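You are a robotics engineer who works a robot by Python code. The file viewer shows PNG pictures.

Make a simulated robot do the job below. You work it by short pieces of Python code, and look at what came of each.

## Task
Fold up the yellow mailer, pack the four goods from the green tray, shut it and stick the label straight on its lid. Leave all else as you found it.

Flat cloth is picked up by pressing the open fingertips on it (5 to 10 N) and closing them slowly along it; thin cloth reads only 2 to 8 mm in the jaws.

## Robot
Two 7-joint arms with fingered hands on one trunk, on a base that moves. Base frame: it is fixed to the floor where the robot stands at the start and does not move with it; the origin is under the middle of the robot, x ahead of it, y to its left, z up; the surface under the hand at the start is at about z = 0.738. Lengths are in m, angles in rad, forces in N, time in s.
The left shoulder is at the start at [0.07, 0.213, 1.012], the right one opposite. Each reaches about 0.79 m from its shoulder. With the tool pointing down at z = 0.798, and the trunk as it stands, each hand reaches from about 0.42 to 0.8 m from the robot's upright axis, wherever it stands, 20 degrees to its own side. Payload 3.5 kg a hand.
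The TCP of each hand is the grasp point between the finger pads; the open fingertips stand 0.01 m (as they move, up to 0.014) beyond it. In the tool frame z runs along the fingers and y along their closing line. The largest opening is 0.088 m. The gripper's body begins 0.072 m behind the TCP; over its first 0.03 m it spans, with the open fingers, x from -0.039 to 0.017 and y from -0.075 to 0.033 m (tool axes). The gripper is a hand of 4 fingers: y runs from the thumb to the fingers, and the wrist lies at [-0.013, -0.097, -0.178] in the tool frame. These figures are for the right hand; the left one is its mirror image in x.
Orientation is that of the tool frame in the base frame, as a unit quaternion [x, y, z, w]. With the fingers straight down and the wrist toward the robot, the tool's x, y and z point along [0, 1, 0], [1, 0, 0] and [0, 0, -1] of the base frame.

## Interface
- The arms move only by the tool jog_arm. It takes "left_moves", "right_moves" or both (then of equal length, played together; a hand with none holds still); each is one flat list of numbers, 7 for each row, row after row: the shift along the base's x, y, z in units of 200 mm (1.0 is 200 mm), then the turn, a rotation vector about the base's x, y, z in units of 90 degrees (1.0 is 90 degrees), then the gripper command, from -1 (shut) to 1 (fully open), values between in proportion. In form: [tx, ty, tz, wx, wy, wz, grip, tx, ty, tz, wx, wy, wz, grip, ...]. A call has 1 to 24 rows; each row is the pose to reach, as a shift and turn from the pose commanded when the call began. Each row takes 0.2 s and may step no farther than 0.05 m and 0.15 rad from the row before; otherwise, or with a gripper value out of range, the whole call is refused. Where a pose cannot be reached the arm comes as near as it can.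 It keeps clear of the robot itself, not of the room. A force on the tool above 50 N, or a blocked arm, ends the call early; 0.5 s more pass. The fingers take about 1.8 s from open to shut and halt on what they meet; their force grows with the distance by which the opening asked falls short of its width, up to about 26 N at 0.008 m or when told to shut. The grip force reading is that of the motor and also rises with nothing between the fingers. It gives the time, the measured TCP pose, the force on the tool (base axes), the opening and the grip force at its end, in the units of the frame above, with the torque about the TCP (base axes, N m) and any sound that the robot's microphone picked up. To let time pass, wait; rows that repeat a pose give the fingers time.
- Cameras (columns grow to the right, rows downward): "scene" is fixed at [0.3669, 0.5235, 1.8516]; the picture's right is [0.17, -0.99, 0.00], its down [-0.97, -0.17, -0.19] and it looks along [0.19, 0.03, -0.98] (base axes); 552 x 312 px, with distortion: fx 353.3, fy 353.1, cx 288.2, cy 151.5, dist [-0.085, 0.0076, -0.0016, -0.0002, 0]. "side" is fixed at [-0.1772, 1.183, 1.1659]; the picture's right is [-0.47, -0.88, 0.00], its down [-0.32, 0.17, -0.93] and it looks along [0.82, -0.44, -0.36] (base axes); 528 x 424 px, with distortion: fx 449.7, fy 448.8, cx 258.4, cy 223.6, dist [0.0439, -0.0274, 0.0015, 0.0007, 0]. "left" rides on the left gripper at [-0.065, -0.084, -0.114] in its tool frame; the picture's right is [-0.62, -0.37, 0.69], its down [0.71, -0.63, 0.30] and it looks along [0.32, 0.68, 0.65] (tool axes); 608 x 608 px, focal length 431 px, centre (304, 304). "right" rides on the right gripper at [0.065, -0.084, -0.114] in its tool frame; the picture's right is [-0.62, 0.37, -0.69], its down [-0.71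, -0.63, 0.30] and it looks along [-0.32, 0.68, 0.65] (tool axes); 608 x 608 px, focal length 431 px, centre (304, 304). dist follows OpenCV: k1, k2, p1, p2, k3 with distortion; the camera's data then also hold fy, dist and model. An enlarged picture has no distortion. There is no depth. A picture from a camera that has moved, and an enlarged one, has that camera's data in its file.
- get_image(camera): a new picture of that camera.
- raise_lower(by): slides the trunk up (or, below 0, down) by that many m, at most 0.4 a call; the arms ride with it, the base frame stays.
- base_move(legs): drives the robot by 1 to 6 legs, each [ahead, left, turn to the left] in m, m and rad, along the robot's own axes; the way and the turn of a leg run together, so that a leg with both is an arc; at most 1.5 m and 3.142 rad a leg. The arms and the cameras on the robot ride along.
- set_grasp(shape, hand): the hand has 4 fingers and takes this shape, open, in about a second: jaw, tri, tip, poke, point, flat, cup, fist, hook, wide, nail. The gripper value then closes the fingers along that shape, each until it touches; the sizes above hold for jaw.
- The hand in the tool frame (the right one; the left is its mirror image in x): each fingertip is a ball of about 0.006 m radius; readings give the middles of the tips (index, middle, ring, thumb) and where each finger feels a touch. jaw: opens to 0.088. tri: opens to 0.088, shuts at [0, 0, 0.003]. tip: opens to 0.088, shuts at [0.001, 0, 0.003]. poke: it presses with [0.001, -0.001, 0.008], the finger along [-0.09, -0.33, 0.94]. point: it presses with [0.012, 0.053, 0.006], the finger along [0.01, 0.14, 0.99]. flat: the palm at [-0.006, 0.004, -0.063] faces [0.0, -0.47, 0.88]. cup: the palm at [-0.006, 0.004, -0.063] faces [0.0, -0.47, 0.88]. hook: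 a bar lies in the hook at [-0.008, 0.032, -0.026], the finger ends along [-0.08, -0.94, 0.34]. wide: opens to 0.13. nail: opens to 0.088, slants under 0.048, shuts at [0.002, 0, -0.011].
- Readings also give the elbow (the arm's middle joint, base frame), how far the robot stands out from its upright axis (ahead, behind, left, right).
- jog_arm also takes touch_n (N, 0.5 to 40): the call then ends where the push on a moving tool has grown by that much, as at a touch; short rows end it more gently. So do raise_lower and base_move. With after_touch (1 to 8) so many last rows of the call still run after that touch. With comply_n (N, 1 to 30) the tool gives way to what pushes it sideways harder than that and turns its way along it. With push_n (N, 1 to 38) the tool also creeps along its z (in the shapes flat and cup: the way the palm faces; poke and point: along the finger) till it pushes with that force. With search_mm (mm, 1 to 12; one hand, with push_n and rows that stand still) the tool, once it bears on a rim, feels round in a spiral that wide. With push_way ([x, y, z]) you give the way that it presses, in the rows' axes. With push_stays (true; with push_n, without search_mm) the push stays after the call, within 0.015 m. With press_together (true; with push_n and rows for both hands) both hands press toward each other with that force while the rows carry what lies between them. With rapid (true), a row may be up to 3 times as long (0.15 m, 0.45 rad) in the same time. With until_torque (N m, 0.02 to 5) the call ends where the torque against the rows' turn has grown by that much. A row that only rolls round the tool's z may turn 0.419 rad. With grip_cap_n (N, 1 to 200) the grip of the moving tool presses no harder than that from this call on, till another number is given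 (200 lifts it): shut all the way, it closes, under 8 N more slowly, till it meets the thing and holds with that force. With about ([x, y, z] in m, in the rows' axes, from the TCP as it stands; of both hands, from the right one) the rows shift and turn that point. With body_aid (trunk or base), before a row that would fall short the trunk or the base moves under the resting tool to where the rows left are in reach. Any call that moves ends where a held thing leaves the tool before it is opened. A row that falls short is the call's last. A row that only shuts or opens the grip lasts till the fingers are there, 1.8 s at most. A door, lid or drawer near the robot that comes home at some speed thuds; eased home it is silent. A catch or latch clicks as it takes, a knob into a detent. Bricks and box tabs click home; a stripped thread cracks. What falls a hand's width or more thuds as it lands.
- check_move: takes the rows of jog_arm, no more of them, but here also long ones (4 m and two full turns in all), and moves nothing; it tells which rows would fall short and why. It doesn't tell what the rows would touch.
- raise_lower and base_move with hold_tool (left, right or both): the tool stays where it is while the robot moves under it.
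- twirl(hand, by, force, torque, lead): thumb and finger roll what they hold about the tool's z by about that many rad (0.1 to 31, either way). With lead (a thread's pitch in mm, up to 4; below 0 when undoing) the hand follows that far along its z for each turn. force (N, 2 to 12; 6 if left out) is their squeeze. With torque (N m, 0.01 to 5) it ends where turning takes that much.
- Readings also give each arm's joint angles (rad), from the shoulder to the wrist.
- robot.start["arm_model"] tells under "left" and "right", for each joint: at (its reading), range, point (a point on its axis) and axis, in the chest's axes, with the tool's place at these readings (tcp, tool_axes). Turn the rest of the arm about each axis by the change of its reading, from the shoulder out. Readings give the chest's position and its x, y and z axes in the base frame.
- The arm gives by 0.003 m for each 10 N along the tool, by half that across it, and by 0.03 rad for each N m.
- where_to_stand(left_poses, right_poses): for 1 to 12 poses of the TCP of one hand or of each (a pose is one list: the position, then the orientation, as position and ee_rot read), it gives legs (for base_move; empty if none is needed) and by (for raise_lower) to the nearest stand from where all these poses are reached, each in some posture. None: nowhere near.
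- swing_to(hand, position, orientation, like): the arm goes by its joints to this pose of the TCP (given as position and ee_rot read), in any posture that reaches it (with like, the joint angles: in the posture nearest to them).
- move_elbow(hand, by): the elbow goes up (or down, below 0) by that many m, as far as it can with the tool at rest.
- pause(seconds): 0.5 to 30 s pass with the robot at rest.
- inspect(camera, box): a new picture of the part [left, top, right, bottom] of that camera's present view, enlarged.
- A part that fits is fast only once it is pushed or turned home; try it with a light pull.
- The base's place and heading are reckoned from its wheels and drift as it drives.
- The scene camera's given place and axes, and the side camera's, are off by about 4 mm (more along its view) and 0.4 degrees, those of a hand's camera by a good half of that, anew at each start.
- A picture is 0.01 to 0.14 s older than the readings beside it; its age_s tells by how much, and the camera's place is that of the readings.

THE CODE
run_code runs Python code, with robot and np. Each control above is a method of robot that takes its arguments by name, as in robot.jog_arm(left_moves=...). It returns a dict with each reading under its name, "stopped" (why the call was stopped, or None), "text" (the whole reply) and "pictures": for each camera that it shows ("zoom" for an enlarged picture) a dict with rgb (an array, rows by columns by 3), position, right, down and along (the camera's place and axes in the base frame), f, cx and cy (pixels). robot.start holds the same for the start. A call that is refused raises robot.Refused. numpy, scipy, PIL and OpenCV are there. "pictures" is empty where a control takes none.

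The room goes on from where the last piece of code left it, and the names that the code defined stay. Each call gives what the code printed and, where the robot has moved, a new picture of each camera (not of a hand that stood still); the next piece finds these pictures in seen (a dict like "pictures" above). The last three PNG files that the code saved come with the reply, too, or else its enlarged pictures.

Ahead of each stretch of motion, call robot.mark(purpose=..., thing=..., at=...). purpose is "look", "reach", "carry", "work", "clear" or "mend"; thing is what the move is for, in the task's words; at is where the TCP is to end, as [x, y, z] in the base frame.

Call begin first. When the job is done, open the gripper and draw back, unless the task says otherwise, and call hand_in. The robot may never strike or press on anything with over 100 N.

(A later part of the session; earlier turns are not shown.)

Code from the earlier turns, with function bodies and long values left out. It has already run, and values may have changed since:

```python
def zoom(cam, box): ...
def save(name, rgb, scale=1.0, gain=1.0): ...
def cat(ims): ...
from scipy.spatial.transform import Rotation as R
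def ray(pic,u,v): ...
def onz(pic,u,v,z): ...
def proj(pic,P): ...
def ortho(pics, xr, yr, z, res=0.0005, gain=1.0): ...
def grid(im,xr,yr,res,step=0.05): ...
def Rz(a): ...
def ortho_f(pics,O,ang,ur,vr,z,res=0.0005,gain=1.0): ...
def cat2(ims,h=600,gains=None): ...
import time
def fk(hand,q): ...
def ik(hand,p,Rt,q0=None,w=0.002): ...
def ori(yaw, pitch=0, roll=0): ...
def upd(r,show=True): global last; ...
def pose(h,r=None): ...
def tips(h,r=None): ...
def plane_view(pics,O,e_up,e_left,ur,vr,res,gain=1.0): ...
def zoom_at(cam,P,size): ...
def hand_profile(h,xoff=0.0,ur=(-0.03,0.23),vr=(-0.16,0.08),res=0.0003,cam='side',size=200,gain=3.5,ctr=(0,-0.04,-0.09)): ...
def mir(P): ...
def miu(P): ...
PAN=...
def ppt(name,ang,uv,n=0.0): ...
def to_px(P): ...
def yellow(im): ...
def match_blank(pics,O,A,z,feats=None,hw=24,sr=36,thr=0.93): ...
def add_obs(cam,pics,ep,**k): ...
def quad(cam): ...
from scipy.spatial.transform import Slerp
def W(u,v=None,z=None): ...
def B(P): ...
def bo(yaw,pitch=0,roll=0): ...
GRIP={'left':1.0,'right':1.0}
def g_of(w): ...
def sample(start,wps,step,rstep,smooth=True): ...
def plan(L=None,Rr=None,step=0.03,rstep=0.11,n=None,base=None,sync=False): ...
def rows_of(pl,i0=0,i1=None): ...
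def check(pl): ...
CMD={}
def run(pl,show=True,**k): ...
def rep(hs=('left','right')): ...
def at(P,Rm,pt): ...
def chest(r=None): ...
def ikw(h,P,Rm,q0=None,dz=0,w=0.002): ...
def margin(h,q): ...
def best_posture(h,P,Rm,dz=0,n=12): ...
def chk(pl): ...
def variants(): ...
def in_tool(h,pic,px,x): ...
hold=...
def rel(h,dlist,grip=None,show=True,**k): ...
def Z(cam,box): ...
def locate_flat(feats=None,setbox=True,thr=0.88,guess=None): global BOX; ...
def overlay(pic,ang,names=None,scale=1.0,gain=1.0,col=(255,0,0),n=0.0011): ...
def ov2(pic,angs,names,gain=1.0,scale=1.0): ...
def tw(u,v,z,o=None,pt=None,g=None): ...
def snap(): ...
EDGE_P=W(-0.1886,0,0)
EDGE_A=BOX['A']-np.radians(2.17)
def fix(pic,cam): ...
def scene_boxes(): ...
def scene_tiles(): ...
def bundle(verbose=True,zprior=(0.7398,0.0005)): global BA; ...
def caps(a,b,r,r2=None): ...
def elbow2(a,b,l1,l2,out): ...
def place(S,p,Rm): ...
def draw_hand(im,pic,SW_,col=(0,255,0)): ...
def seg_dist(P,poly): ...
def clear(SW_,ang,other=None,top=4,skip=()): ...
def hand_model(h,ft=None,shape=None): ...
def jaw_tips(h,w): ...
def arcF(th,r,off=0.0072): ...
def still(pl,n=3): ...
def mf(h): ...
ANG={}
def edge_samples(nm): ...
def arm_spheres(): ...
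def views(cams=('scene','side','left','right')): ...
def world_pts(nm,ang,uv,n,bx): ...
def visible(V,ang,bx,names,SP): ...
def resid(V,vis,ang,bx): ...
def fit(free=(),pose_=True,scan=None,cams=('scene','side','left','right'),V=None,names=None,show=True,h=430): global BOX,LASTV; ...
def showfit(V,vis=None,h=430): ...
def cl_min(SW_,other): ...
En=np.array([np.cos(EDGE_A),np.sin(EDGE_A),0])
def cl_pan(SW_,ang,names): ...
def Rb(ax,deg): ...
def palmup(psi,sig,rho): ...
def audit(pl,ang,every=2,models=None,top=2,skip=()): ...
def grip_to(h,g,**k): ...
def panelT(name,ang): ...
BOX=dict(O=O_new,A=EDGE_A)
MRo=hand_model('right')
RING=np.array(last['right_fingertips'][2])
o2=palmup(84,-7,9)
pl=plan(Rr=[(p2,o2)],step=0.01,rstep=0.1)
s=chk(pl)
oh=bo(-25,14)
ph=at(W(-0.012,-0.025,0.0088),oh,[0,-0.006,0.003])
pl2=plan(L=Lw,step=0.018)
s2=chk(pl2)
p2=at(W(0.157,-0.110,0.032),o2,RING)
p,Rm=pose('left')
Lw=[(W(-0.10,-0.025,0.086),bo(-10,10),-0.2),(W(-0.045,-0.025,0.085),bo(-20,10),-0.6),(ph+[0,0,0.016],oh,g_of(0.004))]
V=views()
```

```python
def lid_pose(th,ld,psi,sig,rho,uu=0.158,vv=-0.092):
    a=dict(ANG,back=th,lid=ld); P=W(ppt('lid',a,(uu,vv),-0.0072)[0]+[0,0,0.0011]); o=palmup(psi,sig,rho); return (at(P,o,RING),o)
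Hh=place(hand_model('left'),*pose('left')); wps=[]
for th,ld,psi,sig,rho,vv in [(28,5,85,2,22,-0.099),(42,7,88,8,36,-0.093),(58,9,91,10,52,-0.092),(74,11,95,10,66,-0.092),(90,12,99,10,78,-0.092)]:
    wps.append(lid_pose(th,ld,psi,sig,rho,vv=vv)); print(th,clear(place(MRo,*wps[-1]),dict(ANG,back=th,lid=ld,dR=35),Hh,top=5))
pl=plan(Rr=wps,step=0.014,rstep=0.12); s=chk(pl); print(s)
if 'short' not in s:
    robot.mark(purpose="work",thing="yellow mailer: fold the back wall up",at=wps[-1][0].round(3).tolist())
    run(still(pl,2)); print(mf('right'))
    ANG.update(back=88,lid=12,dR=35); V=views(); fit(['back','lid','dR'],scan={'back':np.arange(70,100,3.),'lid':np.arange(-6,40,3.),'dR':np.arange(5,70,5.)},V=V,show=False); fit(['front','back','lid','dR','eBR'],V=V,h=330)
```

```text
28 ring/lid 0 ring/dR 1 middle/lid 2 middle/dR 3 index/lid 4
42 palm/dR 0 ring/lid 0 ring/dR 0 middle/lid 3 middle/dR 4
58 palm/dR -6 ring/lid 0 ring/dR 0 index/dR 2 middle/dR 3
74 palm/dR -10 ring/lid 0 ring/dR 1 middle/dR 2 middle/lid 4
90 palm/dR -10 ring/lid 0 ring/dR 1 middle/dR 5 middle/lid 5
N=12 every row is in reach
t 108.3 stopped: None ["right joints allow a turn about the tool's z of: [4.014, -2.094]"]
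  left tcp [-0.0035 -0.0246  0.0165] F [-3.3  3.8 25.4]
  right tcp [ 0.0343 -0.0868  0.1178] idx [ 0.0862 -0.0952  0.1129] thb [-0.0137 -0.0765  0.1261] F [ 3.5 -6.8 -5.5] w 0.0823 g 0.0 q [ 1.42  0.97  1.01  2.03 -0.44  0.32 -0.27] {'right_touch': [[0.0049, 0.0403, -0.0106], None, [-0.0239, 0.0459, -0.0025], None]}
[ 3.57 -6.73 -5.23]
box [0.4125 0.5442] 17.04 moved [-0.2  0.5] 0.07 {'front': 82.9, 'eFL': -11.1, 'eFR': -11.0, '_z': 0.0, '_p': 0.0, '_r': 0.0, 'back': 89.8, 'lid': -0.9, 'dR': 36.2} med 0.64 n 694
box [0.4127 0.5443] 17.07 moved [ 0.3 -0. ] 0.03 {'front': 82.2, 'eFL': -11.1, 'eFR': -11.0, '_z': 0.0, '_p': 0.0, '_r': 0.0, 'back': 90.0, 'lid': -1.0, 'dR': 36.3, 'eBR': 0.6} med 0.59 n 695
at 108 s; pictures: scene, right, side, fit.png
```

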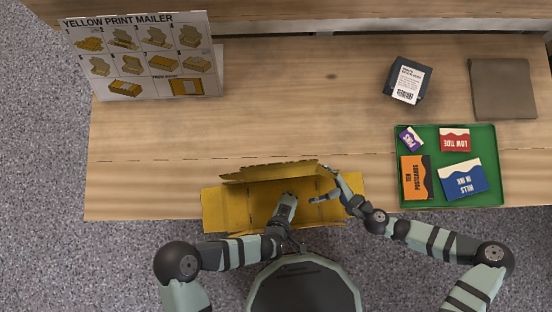

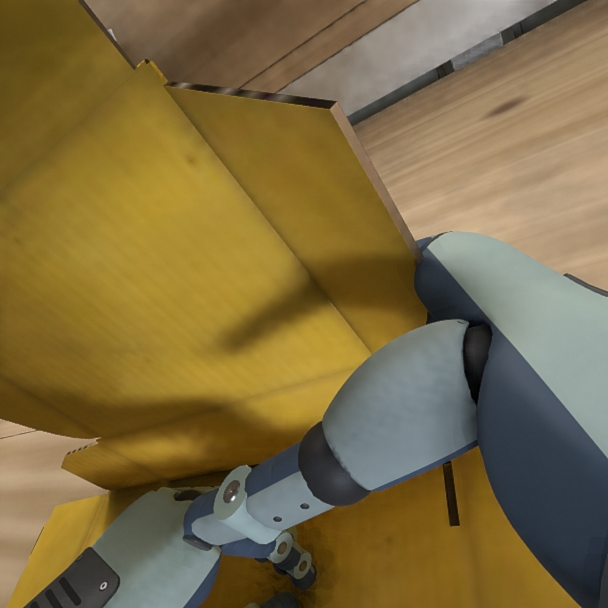

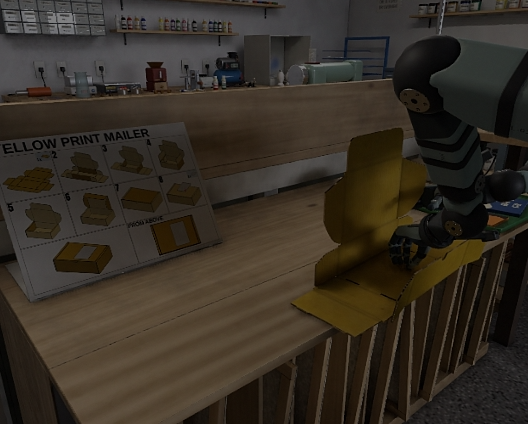

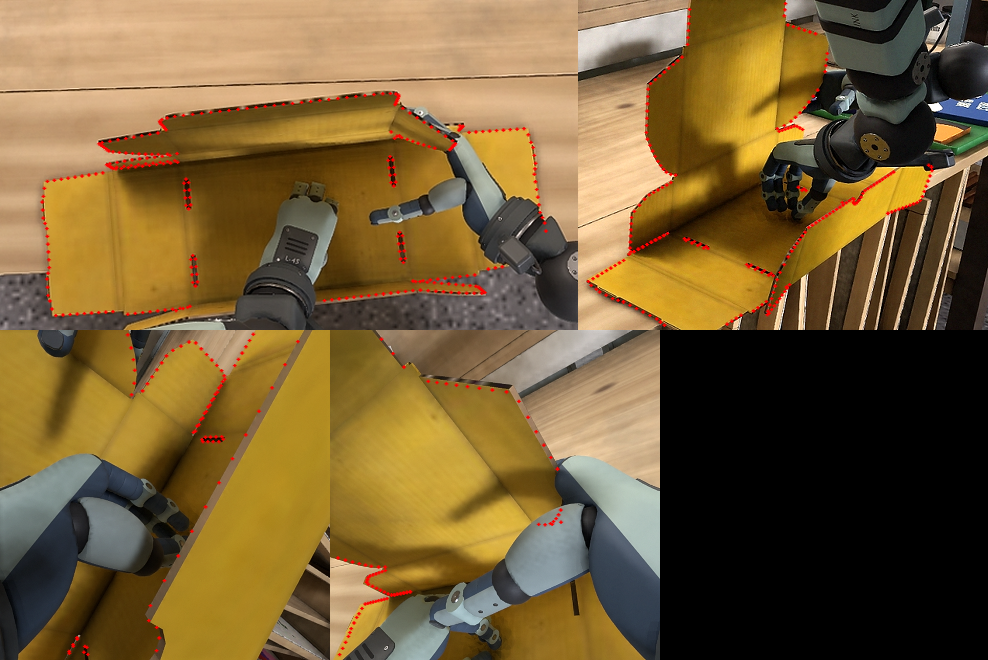

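```python
Hh=place(hand_model('left'),*pose('left')); wps=[]
for th,ld,psi,sig,rho,vv in [(96,0,101,8,82,-0.098),(108,0,106,6,90,-0.098),(120,0,110,4,98,-0.097),(133,-6,114,2,104,-0.096)]:
    wps.append(lid_pose(th,ld,psi,sig,rho,uu=0.157,vv=vv)); a=dict(ANG,back=th,lid=ld,dR=36)
    print(th,clear(place(MRo,*wps[-1]),a,Hh,top=7),'| holder',round(cl_pan(Hh,a,['lid','back','tuck','dL'])*1000))
print(B(tips('right')[2]),[B(w[0]+w[1]@RING) for w in wps])
pl=plan(Rr=wps,step=0.009,rstep=0.08,base={'right':CMD['right']}); print(chk(pl))
```

```text
96 palm/dR -5 ring/lid 0 ring/dR 0 middle/lid 3 middle/dR 4 index/lid 5 index/dR 6 | holder 29
108 palm/dR -5 ring/lid 0 ring/dR 1 middle/lid 3 middle/dR 6 index/lid 7 ring/back 9 | holder 17
120 palm/dR -5 ring/lid 0 ring/dR 1 middle/lid 4 thumb/dR 7 middle/dR 7 index/lid 8 | holder -2
133 palm/dR -5 thumb/front -1 ring/lid 0 thumb/dR 1 thumb/eFR 1 ring/dR 2 middle/lid 4 | holder -12
[ 0.0771 -0.1     0.0862] [array([ 0.073 , -0.098 ,  0.0839]), array([ 0.0559, -0.098 ,  0.0818]), array([ 0.0395, -0.097 ,  0.0761]), array([ 0.0251, -0.096 ,  0.0667])]
N=9 every row is in reach
at 108 s; pictures: scene, side
```

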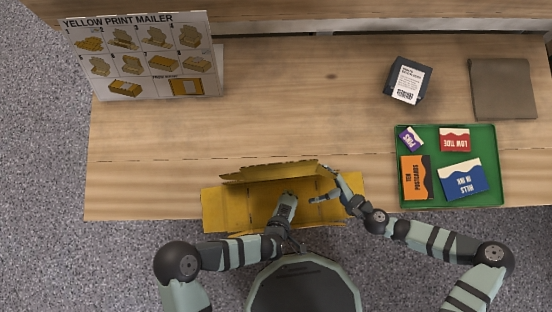

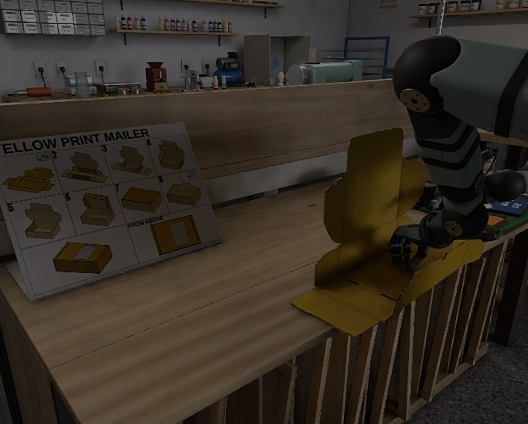

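```python
wps=[lid_pose(th,ld,psi,sig,rho,uu=0.157,vv=vv) for th,ld,psi,sig,rho,vv in [(96,0,101,8,82,-0.099),(108,0,106,6,90,-0.099),(120,-2,110,4,96,-0.098),(135,-18,113,2,100,-0.097)]]
pl=plan(Rr=wps,step=0.008,rstep=0.08,base={'right':CMD['right']})
robot.mark(purpose="work",thing="yellow mailer: crease the back wall",at=wps[-1][0].round(3).tolist())
run(still(pl,2),touch_n=12); print(mf('right'))
ANG.update(back=128,lid=-15); V=views(); fit(['back','lid','dR'],scan={'back':np.arange(110,140,3.),'lid':np.arange(-36,10,3.)},V=V,show=False); fit(['front','back','lid','dR','eBR','eBL'],V=V,h=330)
```

```text
t 112.3 stopped: None ["right joints allow a turn about the tool's z of: [4.538, -3.316]"]
  left tcp [-0.0063 -0.0248  0.0116] F [-10.    3.7  23. ]
  right tcp [-0.0266 -0.0913  0.0828] idx [ 0.0211 -0.0893  0.0971] thb [-0.0751 -0.0886  0.0718] F [ 6.5 -3.5  2.4] w 0.0798 g 0.1 q [ 1.28  1.01  0.92  2.1  -0.68  0.21 -0.92] {'right_touch': [None, [-0.0099, 0.0452, 0.0035], [-0.024, 0.0498, 0.0003], None]}
[ 5.41 -3.28  2.84]
box [0.4133 0.5443] 16.91 moved [ 0.5 -0.1] -0.16 {'front': 82.2, 'eFL': -11.1, 'eFR': -11.0, '_z': 0.0, '_p': 0.0, '_r': 0.0, 'back': 124.8, 'lid': -0.6, 'dR': 31.8, 'eBR': 0.6} med 0.68 n 529
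box [0.4129 0.5443] 16.87 moved [-0.3  0.1] -0.04 {'front': 82.7, 'eFL': -11.1, 'eFR': -11.0, '_z': 0.0, '_p': 0.0, '_r': 0.0, 'back': 125.3, 'lid': -1.5, 'dR': 30.0, 'eBR': -2.1, 'eBL': -1.3} med 0.6 n 543
at 113 s; pictures: scene, right, left, side, fit.png
```

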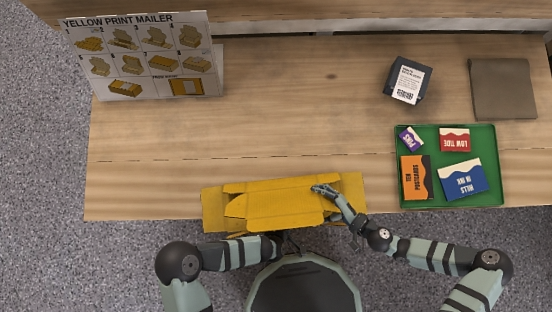

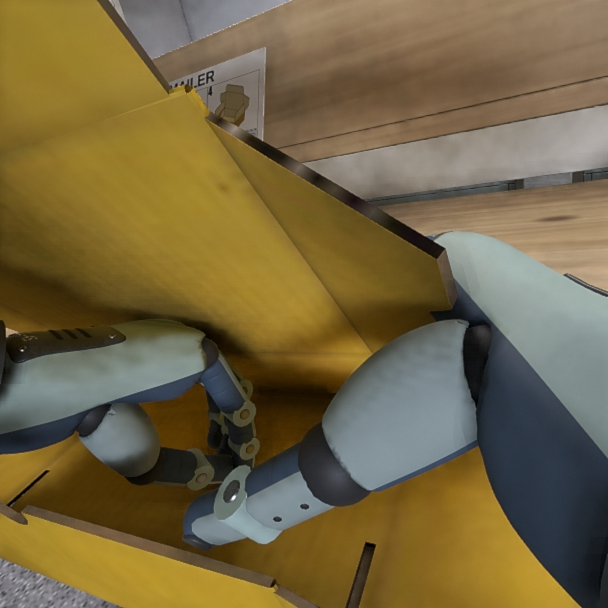

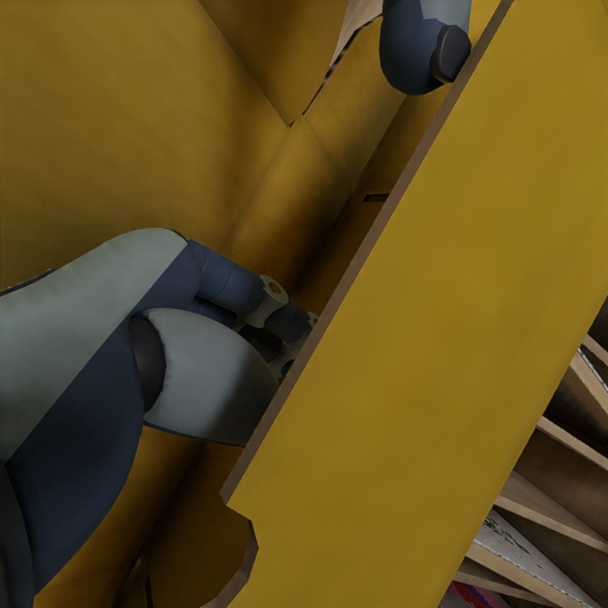

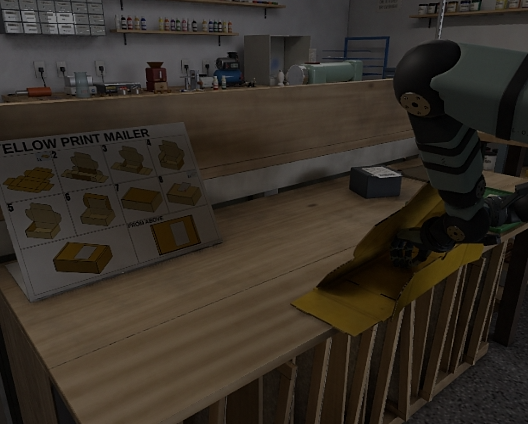

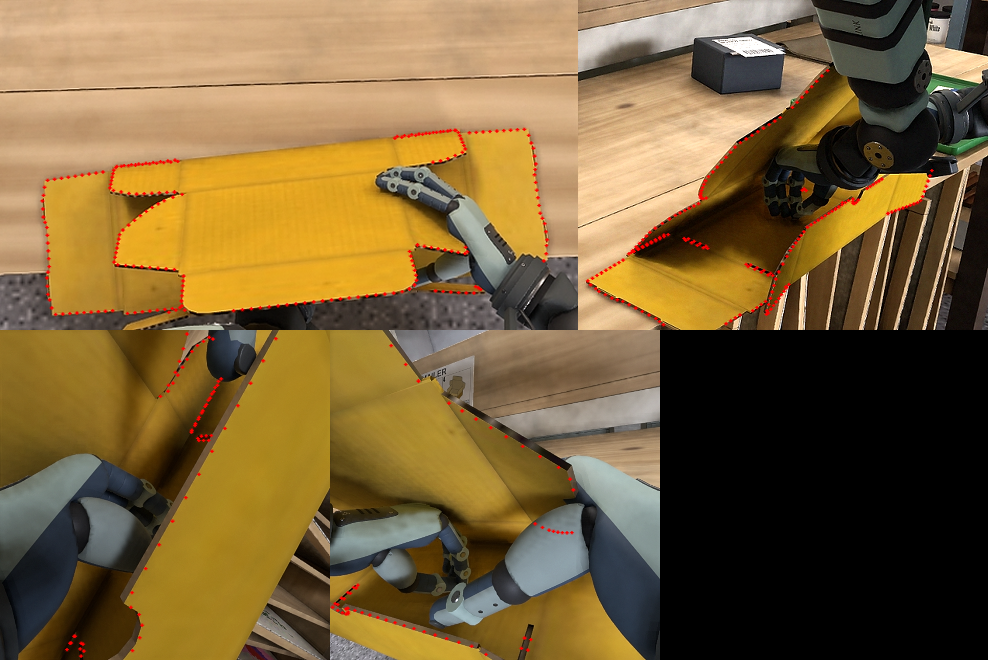

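```python
wps=[lid_pose(th,ld,psi,sig,rho,uu=0.157,vv=vv) for th,ld,psi,sig,rho,vv in [(115,0,108,4,94,-0.099),(95,0,101,8,82,-0.101),(75,0,98,10,72,-0.104),(58,0,95,12,62,-0.108),(52,0,95,14,60,-0.14),(54,0,98,14,64,-0.185)]]
pl=plan(Rr=wps,step=0.02,rstep=0.13,base={'right':CMD['right']}); s=chk(pl); print(s)
for w in wps[-3:]: print(clear(place(MRo,*w),dict(ANG,back=62,lid=0,dR=10),top=4))
robot.mark(purpose="clear",thing="yellow mailer's back wall",at=wps[-1][0].round(3).tolist())
run(pl)
ANG.update(back=64,lid=0,dR=10); V=views(); fit(['back','lid','dR'],scan={'back':np.arange(45,90,3.),'dR':np.arange(0,40,5.)},V=V,show=False); fit(['front','back','lid','dR','eBR','eBL','tuck'],V=V,h=330)
```

```text
N=11 every row is in reach
index/dR -9 middle/dR 1 index/lid 5 middle/lid 5
ring/eBR 17 index/dR 19 middle/dR 20 ring/dR 22
ring/eBR 26 index/dR 30 middle/eBR 35 middle/dR 37
t 118.2 stopped: None ["right joints allow a turn about the tool's z of: [2.443, -1.571]"]
  left tcp [-0.0061 -0.0249  0.0104] F [-4.9  3.8 24.1]
  right tcp [ 0.0948 -0.1689  0.1053] idx [ 0.1415 -0.1782  0.0903] thb [ 0.0499 -0.1558  0.1251] F [-0.2 -0.1 -0.3] w 0.0851 g 0.1 q [ 1.57  1.05  1.02  1.8  -0.1   0.04  0.09] {}
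box [0.4133 0.544 ] 16.93 moved [ 0.3 -0.4] 0.06 {'front': 82.7, 'eFL': -11.1, 'eFR': -11.0, '_z': 0.0, '_p': 0.0, '_r': 0.0, 'back': 62.5, 'lid': -1.0, 'dR': 15.0, 'eBR': -2.1, 'eBL': -1.3} med 0.55 n 673
box [0.4133 0.5441] 16.96 moved [-0.   0.1] 0.03 {'front': 82.7, 'eFL': -11.1, 'eFR': -11.0, '_z': 0.0, '_p': 0.0, '_r': 0.0, 'back': 61.6, 'lid': 0.4, 'dR': 15.7, 'eBR': 1.2, 'eBL': -0.1, 'tuck': 0.9} med 0.54 n 673
at 118 s; pictures: scene, right, side, fit.png
```

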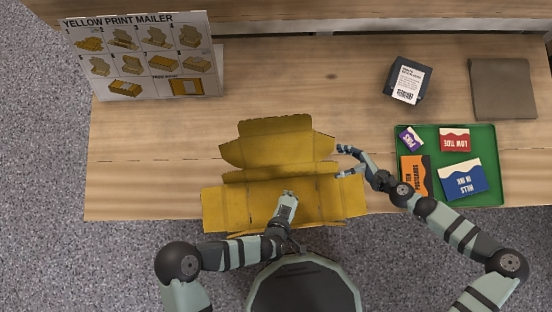

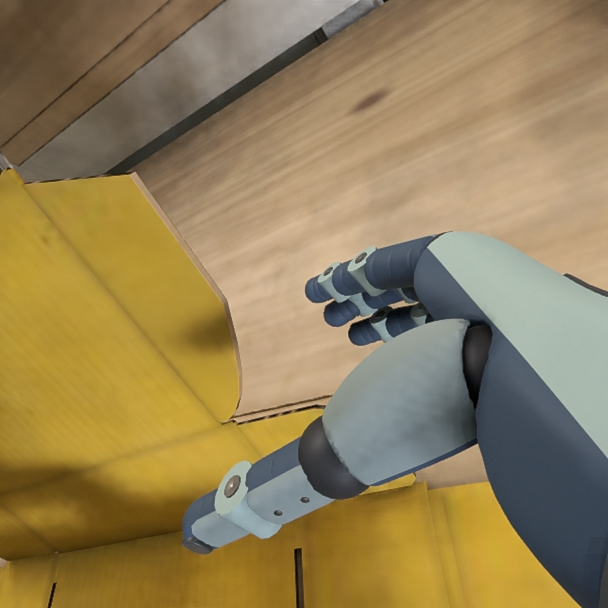

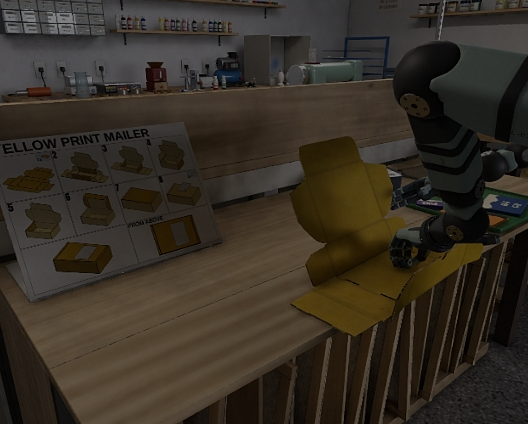

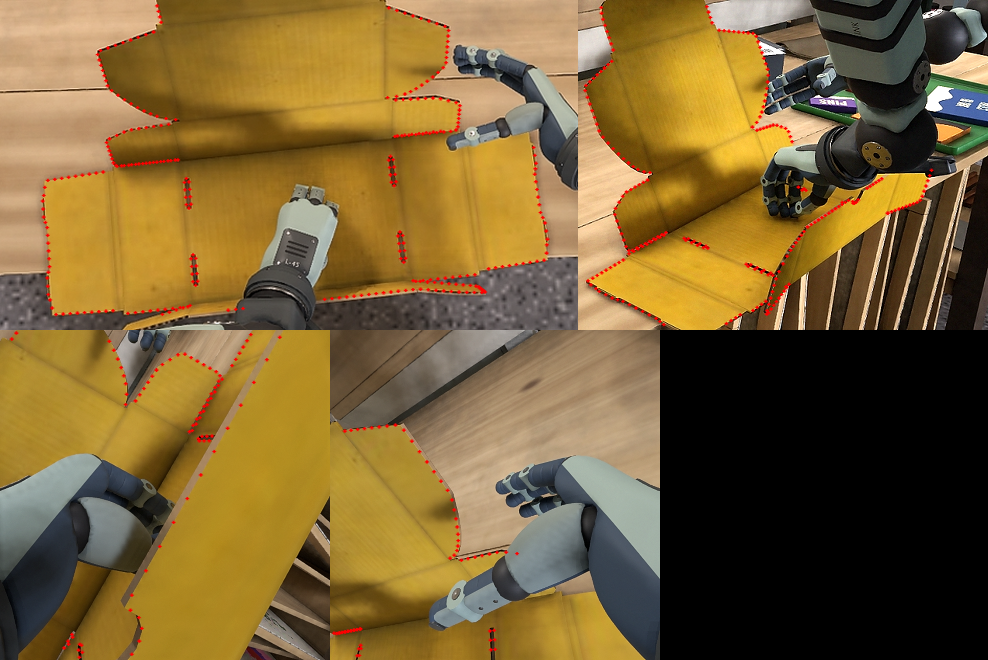

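```python
def cbase(h):
    p,Rm=pose(h); F=np.array(last[h+'_contact_force']); return (p-0.0005*F*(np.linalg.norm(F)>2.5),Rm)
MRs=hand_model('right',jaw_tips('right',0.004),'jaw'); MLs=hand_model('left',jaw_tips('left',0.004),'jaw')
oh=bo(-68,3); ph=W(0.005,0.04,0.0125)
o2=bo(15,-3); p2=W(0.092,-0.236,0.013)
p,Rm=pose('right'); pl_,Rl=pose('left')
Rw=[(W(0.10,-0.215,0.085),Slerp([0,1],R.from_matrix([Rm,o2]))(0.4).as_matrix(),0.2),(W(0.098,-0.24,0.05),o2,-0.6),(p2+[0,0,0.004],o2,g_of(0.004))]
Lw=[(pl_+[0,0,0.014],Rl),(W(0.0,0.02,0.03),bo(-50,6)),(ph+[0,0,0.012],oh)]
pl=plan(L=Lw,Rr=Rw,step=0.025,rstep=0.13,base={'left':cbase('left')}); s=chk(pl); print(s); audit(pl,ANG,2,top=2)
if 'short' not in s:
    robot.mark(purpose="reach",thing="yellow mailer: right flap's back edge",at=p2.round(3).tolist())
    run(pl); fit(['back'],show=False)
save('a.png',np.zeros((8,8,3)))
```

```text
N=14 every row is in reach
0 l: thumb/base -2 thumb/bench 0 || r: ring/eBR 32 index/dR 38
2 l: thumb/base 12 thumb/bench 14 || r: ring/eBR 42 middle/eBR 45
4 l: thumb/base 14 thumb/bench 16 || r: middle/eBR 52 index/eBR 52
6 l: thumb/base 16 index/base 18 || r: index/eBR 47 thumb/eBR 48
8 l: thumb/base 18 index/base 19 || r: index/eBR 43 thumb/eBR 49
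10 l: thumb/base 16 index/base 17 || r: index/eBR 43 middle/bench 46
12 l: thumb/base 14 index/base 14 || r: index/bench 30 middle/bench 31
13 l: thumb/base 13 index/base 13 || r: index/bench 7 middle/bench 8
t 119.3 stopped: stopped in row 4 (left hand): the held thing left the tool; the commanded pose is now the measured one ["left joints allow a turn about the tool's z of: [2.618, -1.571]", "right joints allow a turn about the tool's z of: [2.269, -1.571]", 'stopped in row 4 (left hand): the held thing left the tool; the commanded pose is now the measured one']
  left tcp [-0.0089 -0.0241  0.021 ] idx [-0.0041 -0.0311  0.0198] thb [-0.0156 -0.0208  0.0173] F [ 1.  -1.5 -0.3] w 0.0033 g 0.0 q [ 1.88  0.17  0.74  2.06  0.4   0.88 -0.46] {}
  right tcp [ 0.0965 -0.1867  0.0981] idx [ 0.1333 -0.1887  0.0894] thb [ 0.0624 -0.1773  0.1087] F [-0.5 -0.9 -0.3] w 0.0628 g 13.7 q [ 1.68  1.05  0.97  1.76  0.02 -0.03 -0.05] {}
box [0.4131 0.5443] 16.94 moved [-0.2  0.3] -0.02 {'front': 82.7, 'eFL': -11.1, 'eFR': -11.0, '_z': 0.0, '_p': 0.0, '_r': 0.0, 'back': 61.6, 'lid': 0.4, 'dR': 15.7, 'eBR': 1.2, 'eBL': -0.1, 'tuck': 0.9} med 0.57 n 675
at 119 s; pictures: scene, right, left, side, a.png
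```

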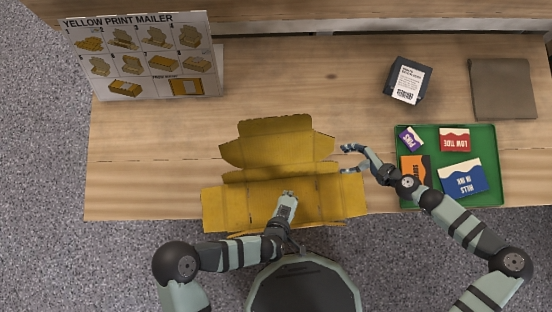

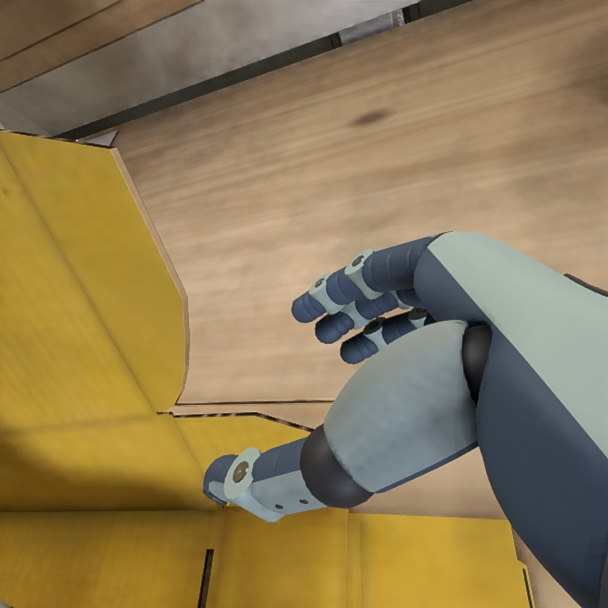

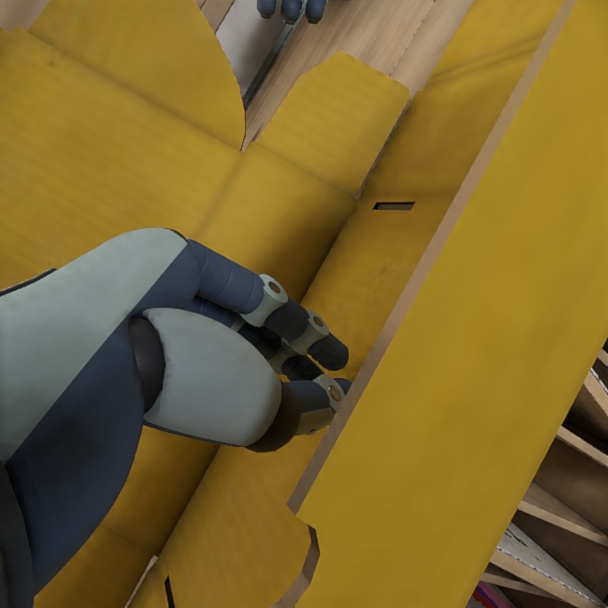

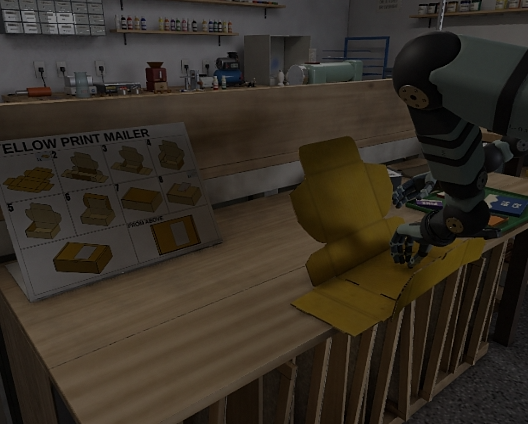

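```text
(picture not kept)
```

```python
GRIP['right']=g_of(0.063)
pl=plan(L=Lw[1:],Rr=Rw,step=0.025,rstep=0.13); s=chk(pl); print(s)
if 'short' not in s:
    run(pl)
    robot.mark(purpose="work",thing="yellow mailer: square it to the bench edge",at=W(0.06,-0.236,0.011).round(3).tolist())
    hold('left',6,n=4)
    rel('right',[(-0.001*k,0,-0.002*k) for k in range(1,6)],touch_n=1.5)
    print(B(tips('right')))
```

```text
N=12 every row is in reach
t 123.0 stopped: None ["left joints allow a turn about the tool's z of: [2.443, -2.967]", "right joints allow a turn about the tool's z of: [1.92, -2.094]"]
  left tcp [0.0046 0.0421 0.0234] idx [0.0031 0.0328 0.0212] thb [0.0019 0.0496 0.0212] F [-0.4 -0.1 -0.2] w 0.0034 g 0.1 q [ 2.01  0.35  0.44  1.81 -0.15 -0.09 -1.35] {}
  right tcp [ 0.0907 -0.239   0.0163] idx [ 0.0974 -0.2313  0.0124] thb [ 0.0825 -0.2412  0.0151] F [ 0.6 -0.5 -1. ] w 0.0032 g 0.0 q [ 1.94  0.67  0.66  1.71  0.43  0.21 -0.83] {}
t 124.2 stopped: None ["left joints allow a turn about the tool's z of: [2.793, -2.967]"]
  left tcp [0.0053 0.0421 0.0149] idx [0.0038 0.0328 0.0127] thb [0.0026 0.0496 0.0127] F [0.  0.7 0.1] w 0.0034 g 0.1 q [ 1.98  0.35  0.43  1.8  -0.16 -0.08 -1.36] {}
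  right tcp [ 0.0909 -0.2391  0.0162] F [ 0.4  0.1 -0.1]
t 125.7 stopped: stopped in row 5 (right hand): the force on the tool changed by as much as was asked; the commanded pose now lies on the row's line, as far along as the tool got ["right joints allow a turn about the tool's z of: [1.92, -2.094]", "stopped in row 5 (right hand): the force on the tool changed by as much as was asked; the commanded pose now lies on the row's line, as far along as the tool got"]
  left tcp [0.0061 0.0414 0.0139] F [0.3 1.2 5.3]
  right tcp [ 0.0877 -0.2359  0.011 ] idx [ 0.0938 -0.2291  0.0075] thb [ 0.0794 -0.2381  0.0098] F [-0.7  0.1  0.1] w 0.0037 g 0.0 q [ 1.92  0.67  0.66  1.71  0.42  0.22 -0.83] {'right_touch': [[0.0083, 0.0096, 0.0103], None, None, None]}
[[ 0.0938 -0.2291  0.0075]
 [ 0.0972 -0.2423  0.0073]
 [ 0.1007 -0.257   0.0098]
 [ 0.0794 -0.2381  0.0098]]
at 126 s; pictures: scene, right, left, side
```

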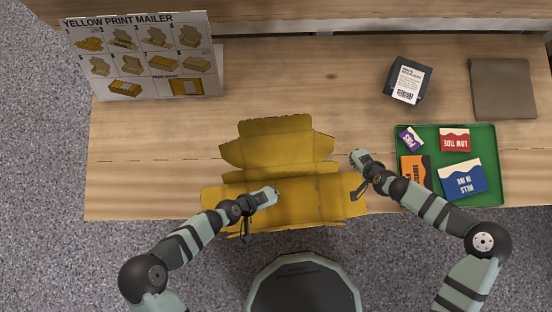

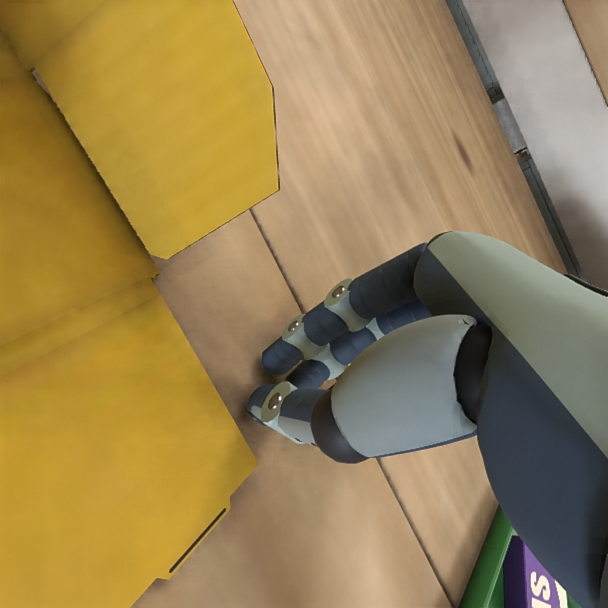

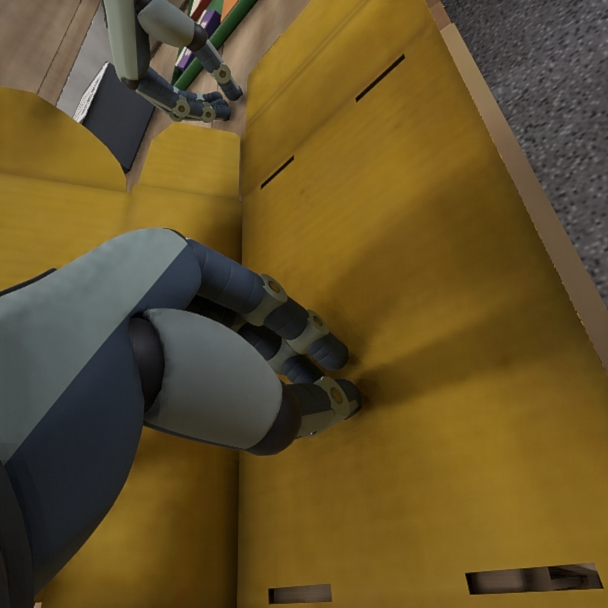

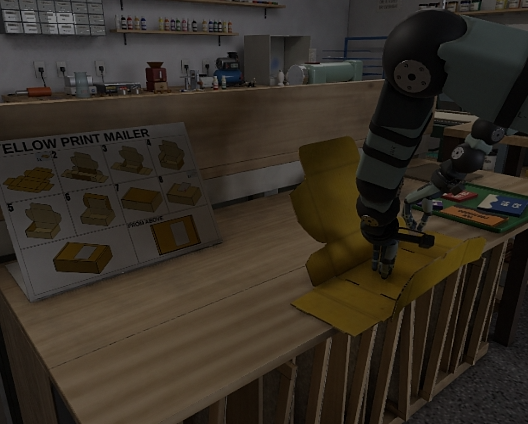

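```python
TR=np.array(last['right_fingertips'][3]); o2=bo(15,6); t=B(tips('right')[3])
pl=plan(Rr=[(at(W(t[0]-0.002,t[1],0.0074),o2,TR),o2),(at(W(0.0485,-0.240,0.0072),o2,TR),o2)],step=0.007,rstep=0.08)
run(pl,push_n=2,push_way=[0,0,-1])
BOX=dict(O=BOX['O']+Rz(BOX['A'])@[-0.003,0,0],A=BOX['A']-np.radians(4.5)); V=views(); fit([],V=V,show=False); fit(['back'],V=V,show=False)
print('edge dist',(BOX['O']-EDGE_P)@En,np.degrees(BOX['A']-EDGE_A),B(pose('left')[0]))
save('a.png',np.zeros((8,8,3)))
```

```text
t 127.6 stopped: None ["right joints allow a turn about the tool's z of: [4.189, -3.665]"]
  left tcp [0.0052 0.0406 0.0149] F [-0.5 -2.1  4.9]
  right tcp [ 0.0581 -0.2391  0.0105] idx [ 0.0649 -0.2318  0.0081] thb [ 0.0503 -0.2408  0.0073] F [ 2.5 -0.3  4.3] w 0.0047 g 0.1 q [ 1.94  0.81  0.59  1.94  0.23  0.5  -0.96] {'right_touch': [None, None, None, [0.003, -0.0115, 0.008]]}
box [0.4073 0.5422] 13.05 moved [-3.1 -0.6] 0.61 {'front': 82.7, 'eFL': -11.1, 'eFR': -11.0, '_z': 0.0, '_p': 0.0, '_r': 0.0, 'back': 61.6, 'lid': 0.4, 'dR': 15.7, 'eBR': 1.2, 'eBL': -0.1, 'tuck': 0.9} med 0.69 n 729
box [0.4069 0.5418] 13.01 moved [-0.4 -0.3] -0.04 {'front': 82.7, 'eFL': -11.1, 'eFR': -11.0, '_z': 0.0, '_p': 0.0, '_r': 0.0, 'back': 59.8, 'lid': 0.4, 'dR': 15.7, 'eBR': 1.2, 'eBL': -0.1, 'tuck': 0.9} med 0.55 n 730
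edge dist 0.04039986268316959 0.5989936960599945 [0.009  0.042  0.0149]
at 128 s; pictures: scene, right, side, a.png
```

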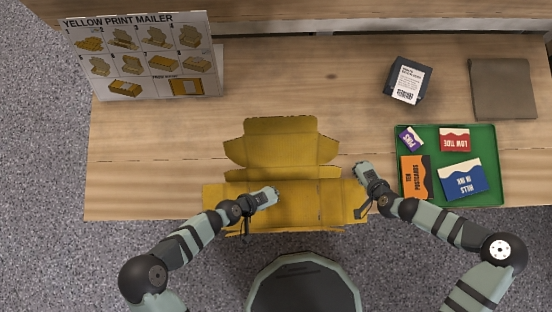

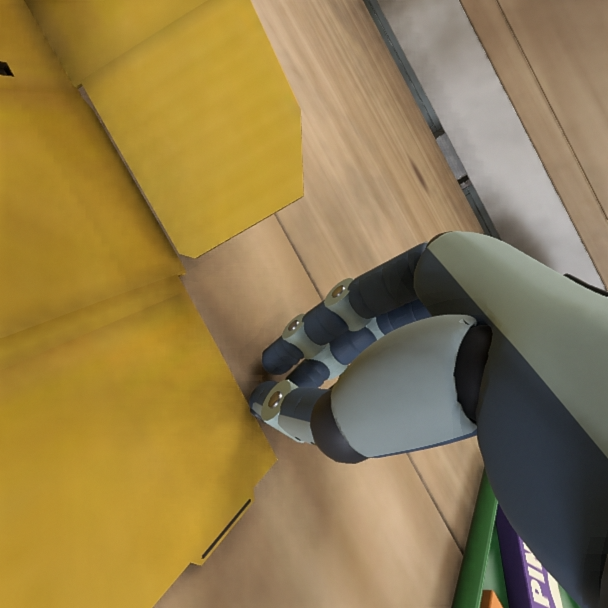

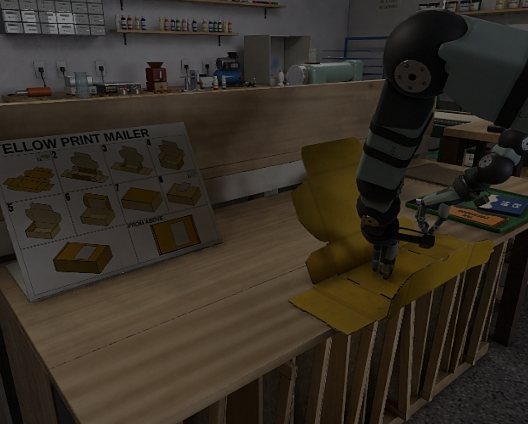

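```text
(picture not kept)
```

```python
POLY={k:np.array(v[3])[::(2 if k in('front','tuck') else 1)] if False else np.array(v[3]) for k,v in PAN.items()}
def flat_(M): 
    ks=[k for k,v in M.items() for _ in v]; return np.vstack(list(M.values())),np.array(ks)
def thin(M,k=2): return {n:(np.vstack([v[::k],v[-1:]]) if n not in('wrist',) else v) for n,v in M.items()}
def pdist(Pb,r,T,nm):
    Rp,tp=T[nm]; L=(Pb-[0,0,0.0011]-tp)@Rp; return np.hypot(seg_dist(L[:,:2],POLY[nm]),L[:,2])-r-0.0011,L
def touch_place(S,ob,ref,nm,uv,side,T):
    # ob: orientation in box frame; returns tcp (box frame), contact sphere index, its panel coords
    Rp,tp=T[nm]; n=Rp[:,2]*side; P0=Rp@np.r_[uv,0]+tp+[0,0,0.0011]-ob@ref; Q=S[:,:3]@ob.T
    L=(Q+P0-[0,0,0.0011]-tp)@Rp; d=seg_dist(L[:,:2],POLY[nm]); r=S[:,3]+0.0011
    need=np.where(d<r,np.sqrt(np.maximum(r*r-d*d,0))-side*L[:,2],-1); i=int(need.argmax())
    return P0+n*need[i],i,L[i]
def obst(Pb,r,T,names,oth,bench=True):
    m={}
    for nm in names: m[nm]=pdist(Pb,r,T,nm)[0].min()
    if bench:
        e=(W(Pb)-EDGE_P)@En; m['bench']=(np.hypot(np.minimum(e,0),np.maximum(Pb[:,2],0))-r).min()
    if oth is not None: m['hand']=(np.linalg.norm(Pb[:,None]-oth[None,:,:3],axis=2)-r[:,None]-oth[None,:,3]).min()
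    k=min(m,key=m.get); return m[k],k
def other_spheres(h):
    S,_=flat_(thin(place(hand_model(h),*pose(h)))); c,C=chest(); pts=fk(h,np.array(last[h+'_joint angles']))[2]@C.T+c
    S=np.vstack([S,caps(pts[3],pts[4],0.055,0.045),caps(pts[4],pts[5],0.042)]); return np.c_[B(S[:,:3]),S[:,3]]
def dp_path(M,ref,stages,cands,oth,start=None,wrot=0.012,cap=0.018,names=None,lever=None,verbose=True):
    S,K=flat_(thin(M)); cost=[];sol=[]; Rs=R.from_matrix([c[1] for c in cands])
    for nm,uv,side,ang in stages:
        T={k:panelT(k,ang) for k in PAN}; cs=[];ss=[]; nms=[k for k in (names or PAN) if k!=nm]
        for lab,ob in cands:
            p,i,L=touch_place(S,ob,ref,nm,uv,side,T); c,k=obst(S[:,:3]@ob.T+p,S[:,3],T,nms,oth)
            off=np.linalg.norm(L[:2]-uv)
            cs.append(-min(c,cap)*(1 if c>0.004 else 1)+3*max(0,0.005-c)+0.35*max(0,off-0.008)+(0.02 if K[i] in('cam','wrist','palm') else 0)); ss.append((p,lab,c,k,K[i],L[:2]))
        cost.append(np.array(cs)); sol.append(ss)
    q=Rs.as_quat(); Dm=2*np.arccos(np.clip(np.abs(q@q.T),0,1)); tc=wrot*(Dm+2*Dm**2)
    acc=cost[0]+(0 if start is None else wrot*0.5*(Rs*R.from_matrix(start).inv()).magnitude()); bk=[]
    for c in cost[1:]:
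        t=acc[:,None]+tc; bk.append(t.argmin(0)); acc=t.min(0)+c
    j=int(acc.argmin()); idx=[j]
    for b in bk[::-1]: j=int(b[j]); idx.append(j)
    out=[]
    for s,j,st_ in zip(sol,idx[::-1],stages):
        p,lab,c,k,kk,L=s[j]; out.append((W(p),Rz(BOX['A'])@cands[j][1]))
        if verbose: print(round(st_[3].get(st_[0],0)),lab,p.round(3),'clear %.0f %s'%(c*1000,k),kk,L.round(3))
    return out
for k in ('_z','_p','_r'): ANG.pop(k,None)
MRs=hand_model('right',jaw_tips('right',0.004),'jaw'); REF=np.array([0.0,0,0.003])
cands=[((y,p_,r_),ori(y,p_,r_)) for y in range(0,121,15) for p_ in (0,15,30,45,60) for r_ in (-30,0,30,60)]
oth=other_spheres('left'); t0=time.time()
stB=[('eBR',np.array([0.109,-0.168]),-1,dict(ANG,back=63,eBR=a)) for a in (0,25,50,75,100,118,133)]
wB=dp_path(MRs,REF,stB,cands,oth,start=Rz(BOX['A']).T@pose('right')[1],names=['base','front','back','eFR','oR','iR','lid','dR']); print(time.time()-t0)
stF=[('eFR',np.array([-0.109,-0.168]),-1,dict(ANG,front=84,eBR=68,eFR=a)) for a in (-11,15,45,75,100,118,133)]
wF=dp_path(MRs,REF,stF,cands,oth,start=Rz(BOX['A']).T@wB[-1][1],names=['base','front','back','eBR','oR','iR','lid','dR'])
```

```text
0 (45, 45, 30) [ 0.109 -0.17   0.023] clear 11 bench thumb [ 0.104 -0.186]
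25 (45, 45, 30) [ 0.078 -0.17   0.04 ] clear 25 oR thumb [ 0.103 -0.181]
50 (45, 45, 30) [ 0.057 -0.159  0.05 ] clear 35 oR index [ 0.117 -0.165]
75 (45, 45, 30) [ 0.043 -0.14   0.057] clear 37 dR index [ 0.117 -0.167]
100 (45, 45, 30) [ 0.037 -0.115  0.06 ] clear 30 dR index [ 0.117 -0.169]
118 (45, 45, 30) [ 0.039 -0.096  0.059] clear 25 dR index [ 0.117 -0.171]
133 (45, 45, 30) [ 0.045 -0.082  0.056] clear 20 back middle [ 0.115 -0.158]
4.250149726867676
-11 (30, 60, 30) [-0.116 -0.164  0.033] clear 29 oR middle [-0.125 -0.181]
15 (30, 60, 30) [-0.08  -0.172  0.037] clear 22 oR middle [-0.117 -0.183]
45 (30, 60, 30) [-0.048 -0.162  0.04 ] clear 25 oR index [-0.117 -0.169]
75 (30, 60, 30) [-0.028 -0.138  0.042] clear 27 oR index [-0.117 -0.171]
100 (30, 60, 30) [-0.022 -0.112  0.043] clear 20 eBR index [-0.117 -0.173]
118 (45, 45, 30) [-0.024 -0.095  0.043] clear 20 eBR index [-0.116 -0.174]
133 (60, 45, 30) [-0.03  -0.081  0.042] clear 26 front index [-0.116 -0.174]
at 128 s; pictures: none, as the robot has not moved
```

```python
def man_path(M,ref,stages,labs,oth,names,verbose=True):
    S,K=flat_(thin(M)); out=[]
    for (nm,uv,side,ang),lab in zip(stages,labs):
        T={k:panelT(k,ang) for k in PAN}; ob=ori(*lab) if len(lab)==3 and not isinstance(lab,np.ndarray) else lab
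        p,i,L=touch_place(S,ob,ref,nm,np.array(uv),side,T); c,k=obst(S[:,:3]@ob.T+p,S[:,3],T,[n for n in names if n!=nm],oth)
        out.append((W(p),Rz(BOX['A'])@ob))
        if verbose: print(round(ang.get(nm,0)),p.round(3),'clear %.0f %s'%(c*1000,k),K[i],L[:2].round(3))
    return out
NM=['base','front','back','eFR','eBR','oR','iR','lid','dR']
stB=[('eBR',(0.104 if a>0 else 0.109,-0.165),-1,dict(ANG,back=63,eBR=a)) for a in (0,25,50,75,100,118,134)]
wB=man_path(MRs,REF,stB,[(80,45,30),(70,45,30),(58,45,30),(45,45,30),(45,45,30),(45,45,30),(45,45,30)],oth,NM)
p,Rm=pose('right'); Ub=Rz(BOX['A'])[:,0]; Vb=Rz(BOX['A'])[:,1]
appr=[(p+0.008*Ub+[0,0,0.015],Rm),(wB[0][0]+0.012*Ub-0.035*Vb+[0,0,0.002],wB[0][1]),(wB[0][0]+0.008*Ub,wB[0][1])]
pl=plan(Rr=appr,step=0.02,rstep=0.13,base={'right':cbase('right')}); print(chk(plan(Rr=appr+wB))); audit(pl,ANG,2,top=3)
```

```text
0 [ 0.101 -0.167  0.028] clear 15 bench index [ 0.138 -0.16 ]
25 [ 0.078 -0.168  0.034] clear 19 oR index [ 0.129 -0.161]
50 [ 0.058 -0.158  0.044] clear 29 oR index [ 0.111 -0.162]
75 [ 0.043 -0.139  0.052] clear 37 oR index [ 0.112 -0.164]
100 [ 0.038 -0.116  0.054] clear 30 dR index [ 0.112 -0.166]
118 [ 0.04  -0.098  0.053] clear 24 back index [ 0.112 -0.168]
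134 [ 0.045 -0.084  0.051] clear 18 back middle [ 0.11  -0.155]
N=21 every row is in reach
0 r: thumb/bench 16 thumb/iR 17 index/bench 17
2 r: thumb/bench 16 middle/bench 18 ring/bench 18
4 r: thumb/bench 17 ring/bench 17 middle/bench 18
6 r: ring/bench 16 thumb/bench 17 index/eBR 18
8 r: index/eBR 15 ring/bench 17 thumb/bench 17
10 r: index/eBR 8 thumb/eBR 14 ring/bench 17
11 r: index/eBR 5 thumb/eBR 7 ring/bench 15
at 128 s; pictures: scene, side
```

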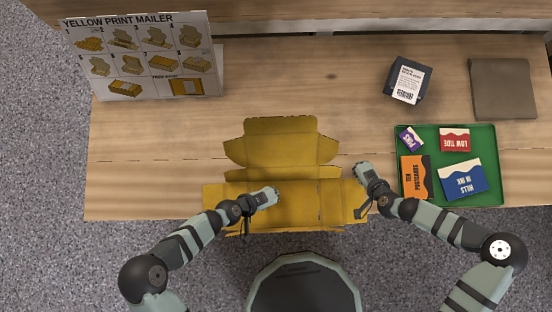

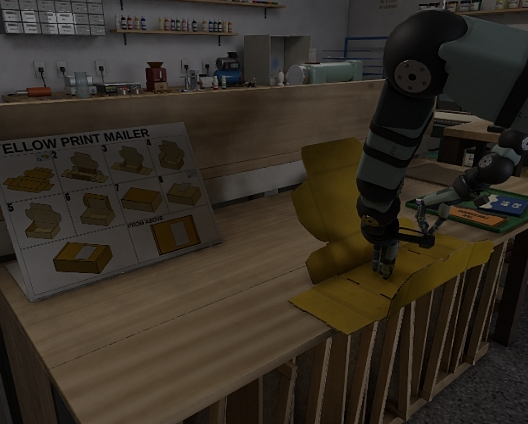

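```python
wB=man_path(MRs,REF,stB,[(85,55,10),(72,50,20),(58,45,30),(45,45,30),(45,45,30),(45,45,30),(45,45,30)],oth,NM)
appr=[(p+0.008*Ub+[0,0,0.015],Rm,g_of(0.007)),(wB[0][0]+0.012*Ub-0.035*Vb+[0,0,0.002],wB[0][1],g_of(0.004)),(wB[0][0]+0.008*Ub,wB[0][1])]
hold('left',22,n=3)
robot.mark(purpose="reach",thing="yellow mailer's right back ear",at=wB[0][0].round(3).tolist())
run(plan(Rr=appr,step=0.022,rstep=0.14,base={'right':cbase('right')}),show=False)
if not last['stopped']:
    robot.mark(purpose="work",thing="yellow mailer: fold the right back ear in",at=wB[-1][0].round(3).tolist())
    run(plan(Rr=wB[:5],step=0.016,rstep=0.12),show=False)
    run(still(plan(Rr=wB[5:],step=0.007,base={'right':CMD['right']}),4),touch_n=6); print(mf('right'))
    ANG.update(eBR=128); V=views(); fit(['back','eBR'],scan={'back':np.arange(50,85,3.),'eBR':np.arange(60,145,5.)},V=V,h=330)
else: rep()
```

```text
0 [ 0.11  -0.167  0.023] clear 3 bench index [ 0.135 -0.163]
25 [ 0.082 -0.17   0.032] clear 17 oR index [ 0.132 -0.166]
50 [ 0.058 -0.158  0.044] clear 29 oR index [ 0.111 -0.162]
75 [ 0.043 -0.139  0.052] clear 37 oR index [ 0.112 -0.164]
100 [ 0.038 -0.116  0.054] clear 30 dR index [ 0.112 -0.166]
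118 [ 0.04  -0.098  0.053] clear 24 back index [ 0.112 -0.168]
134 [ 0.045 -0.084  0.051] clear 18 back middle [ 0.11  -0.155]
t 128.4 stopped: None ["left joints allow a turn about the tool's z of: [2.793, -2.967]"]
  left tcp [0.0085 0.0409 0.014 ] idx [0.0076 0.0315 0.0119] thb [0.0036 0.0473 0.0111] F [-4.2  4.  23.7] w 0.0045 g 0.0 q [ 1.97  0.34  0.43  1.78 -0.16 -0.08 -1.36] {'left_touch': [None, None, None, [-0.0038, -0.0105, 0.0101]]}
  right tcp [ 0.0808 -0.2338  0.0109] F [2.7 0.2 2.5]
t 135.7 stopped: None ["right joints allow a turn about the tool's z of: [3.665, -0.175]", 'hardest press of base, trunk or arm so far: 45 N', 'stops so far: 1']
  left tcp [0.0091 0.0408 0.0146] F [-5.5  1.3 21.4]
  right tcp [ 0.1271 -0.1357  0.0388] idx [ 0.1234 -0.1279  0.0444] thb [ 0.125  -0.1385  0.03  ] F [ 0.2  0.1 -0.2] w 0.004 g 0.0 q [ 0.98  0.44  1.55  0.48 -0.7  -1.33 -1.3 ] {}
[-0.06 -0.09 -0.11]
box [0.4073 0.541 ] 12.75 moved [ 0.2 -0.9] -0.26 {'front': 82.7, 'eFL': -11.1, 'eFR': -11.0, 'back': 59.7, 'lid': 0.4, 'dR': 15.7, 'eBR': 97.5, 'eBL': -0.1, 'tuck': 0.9} med 0.66 n 790
at 136 s; hardest press of base, trunk or arm so far: 45 N; pictures: scene, right, side, fit.png
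```

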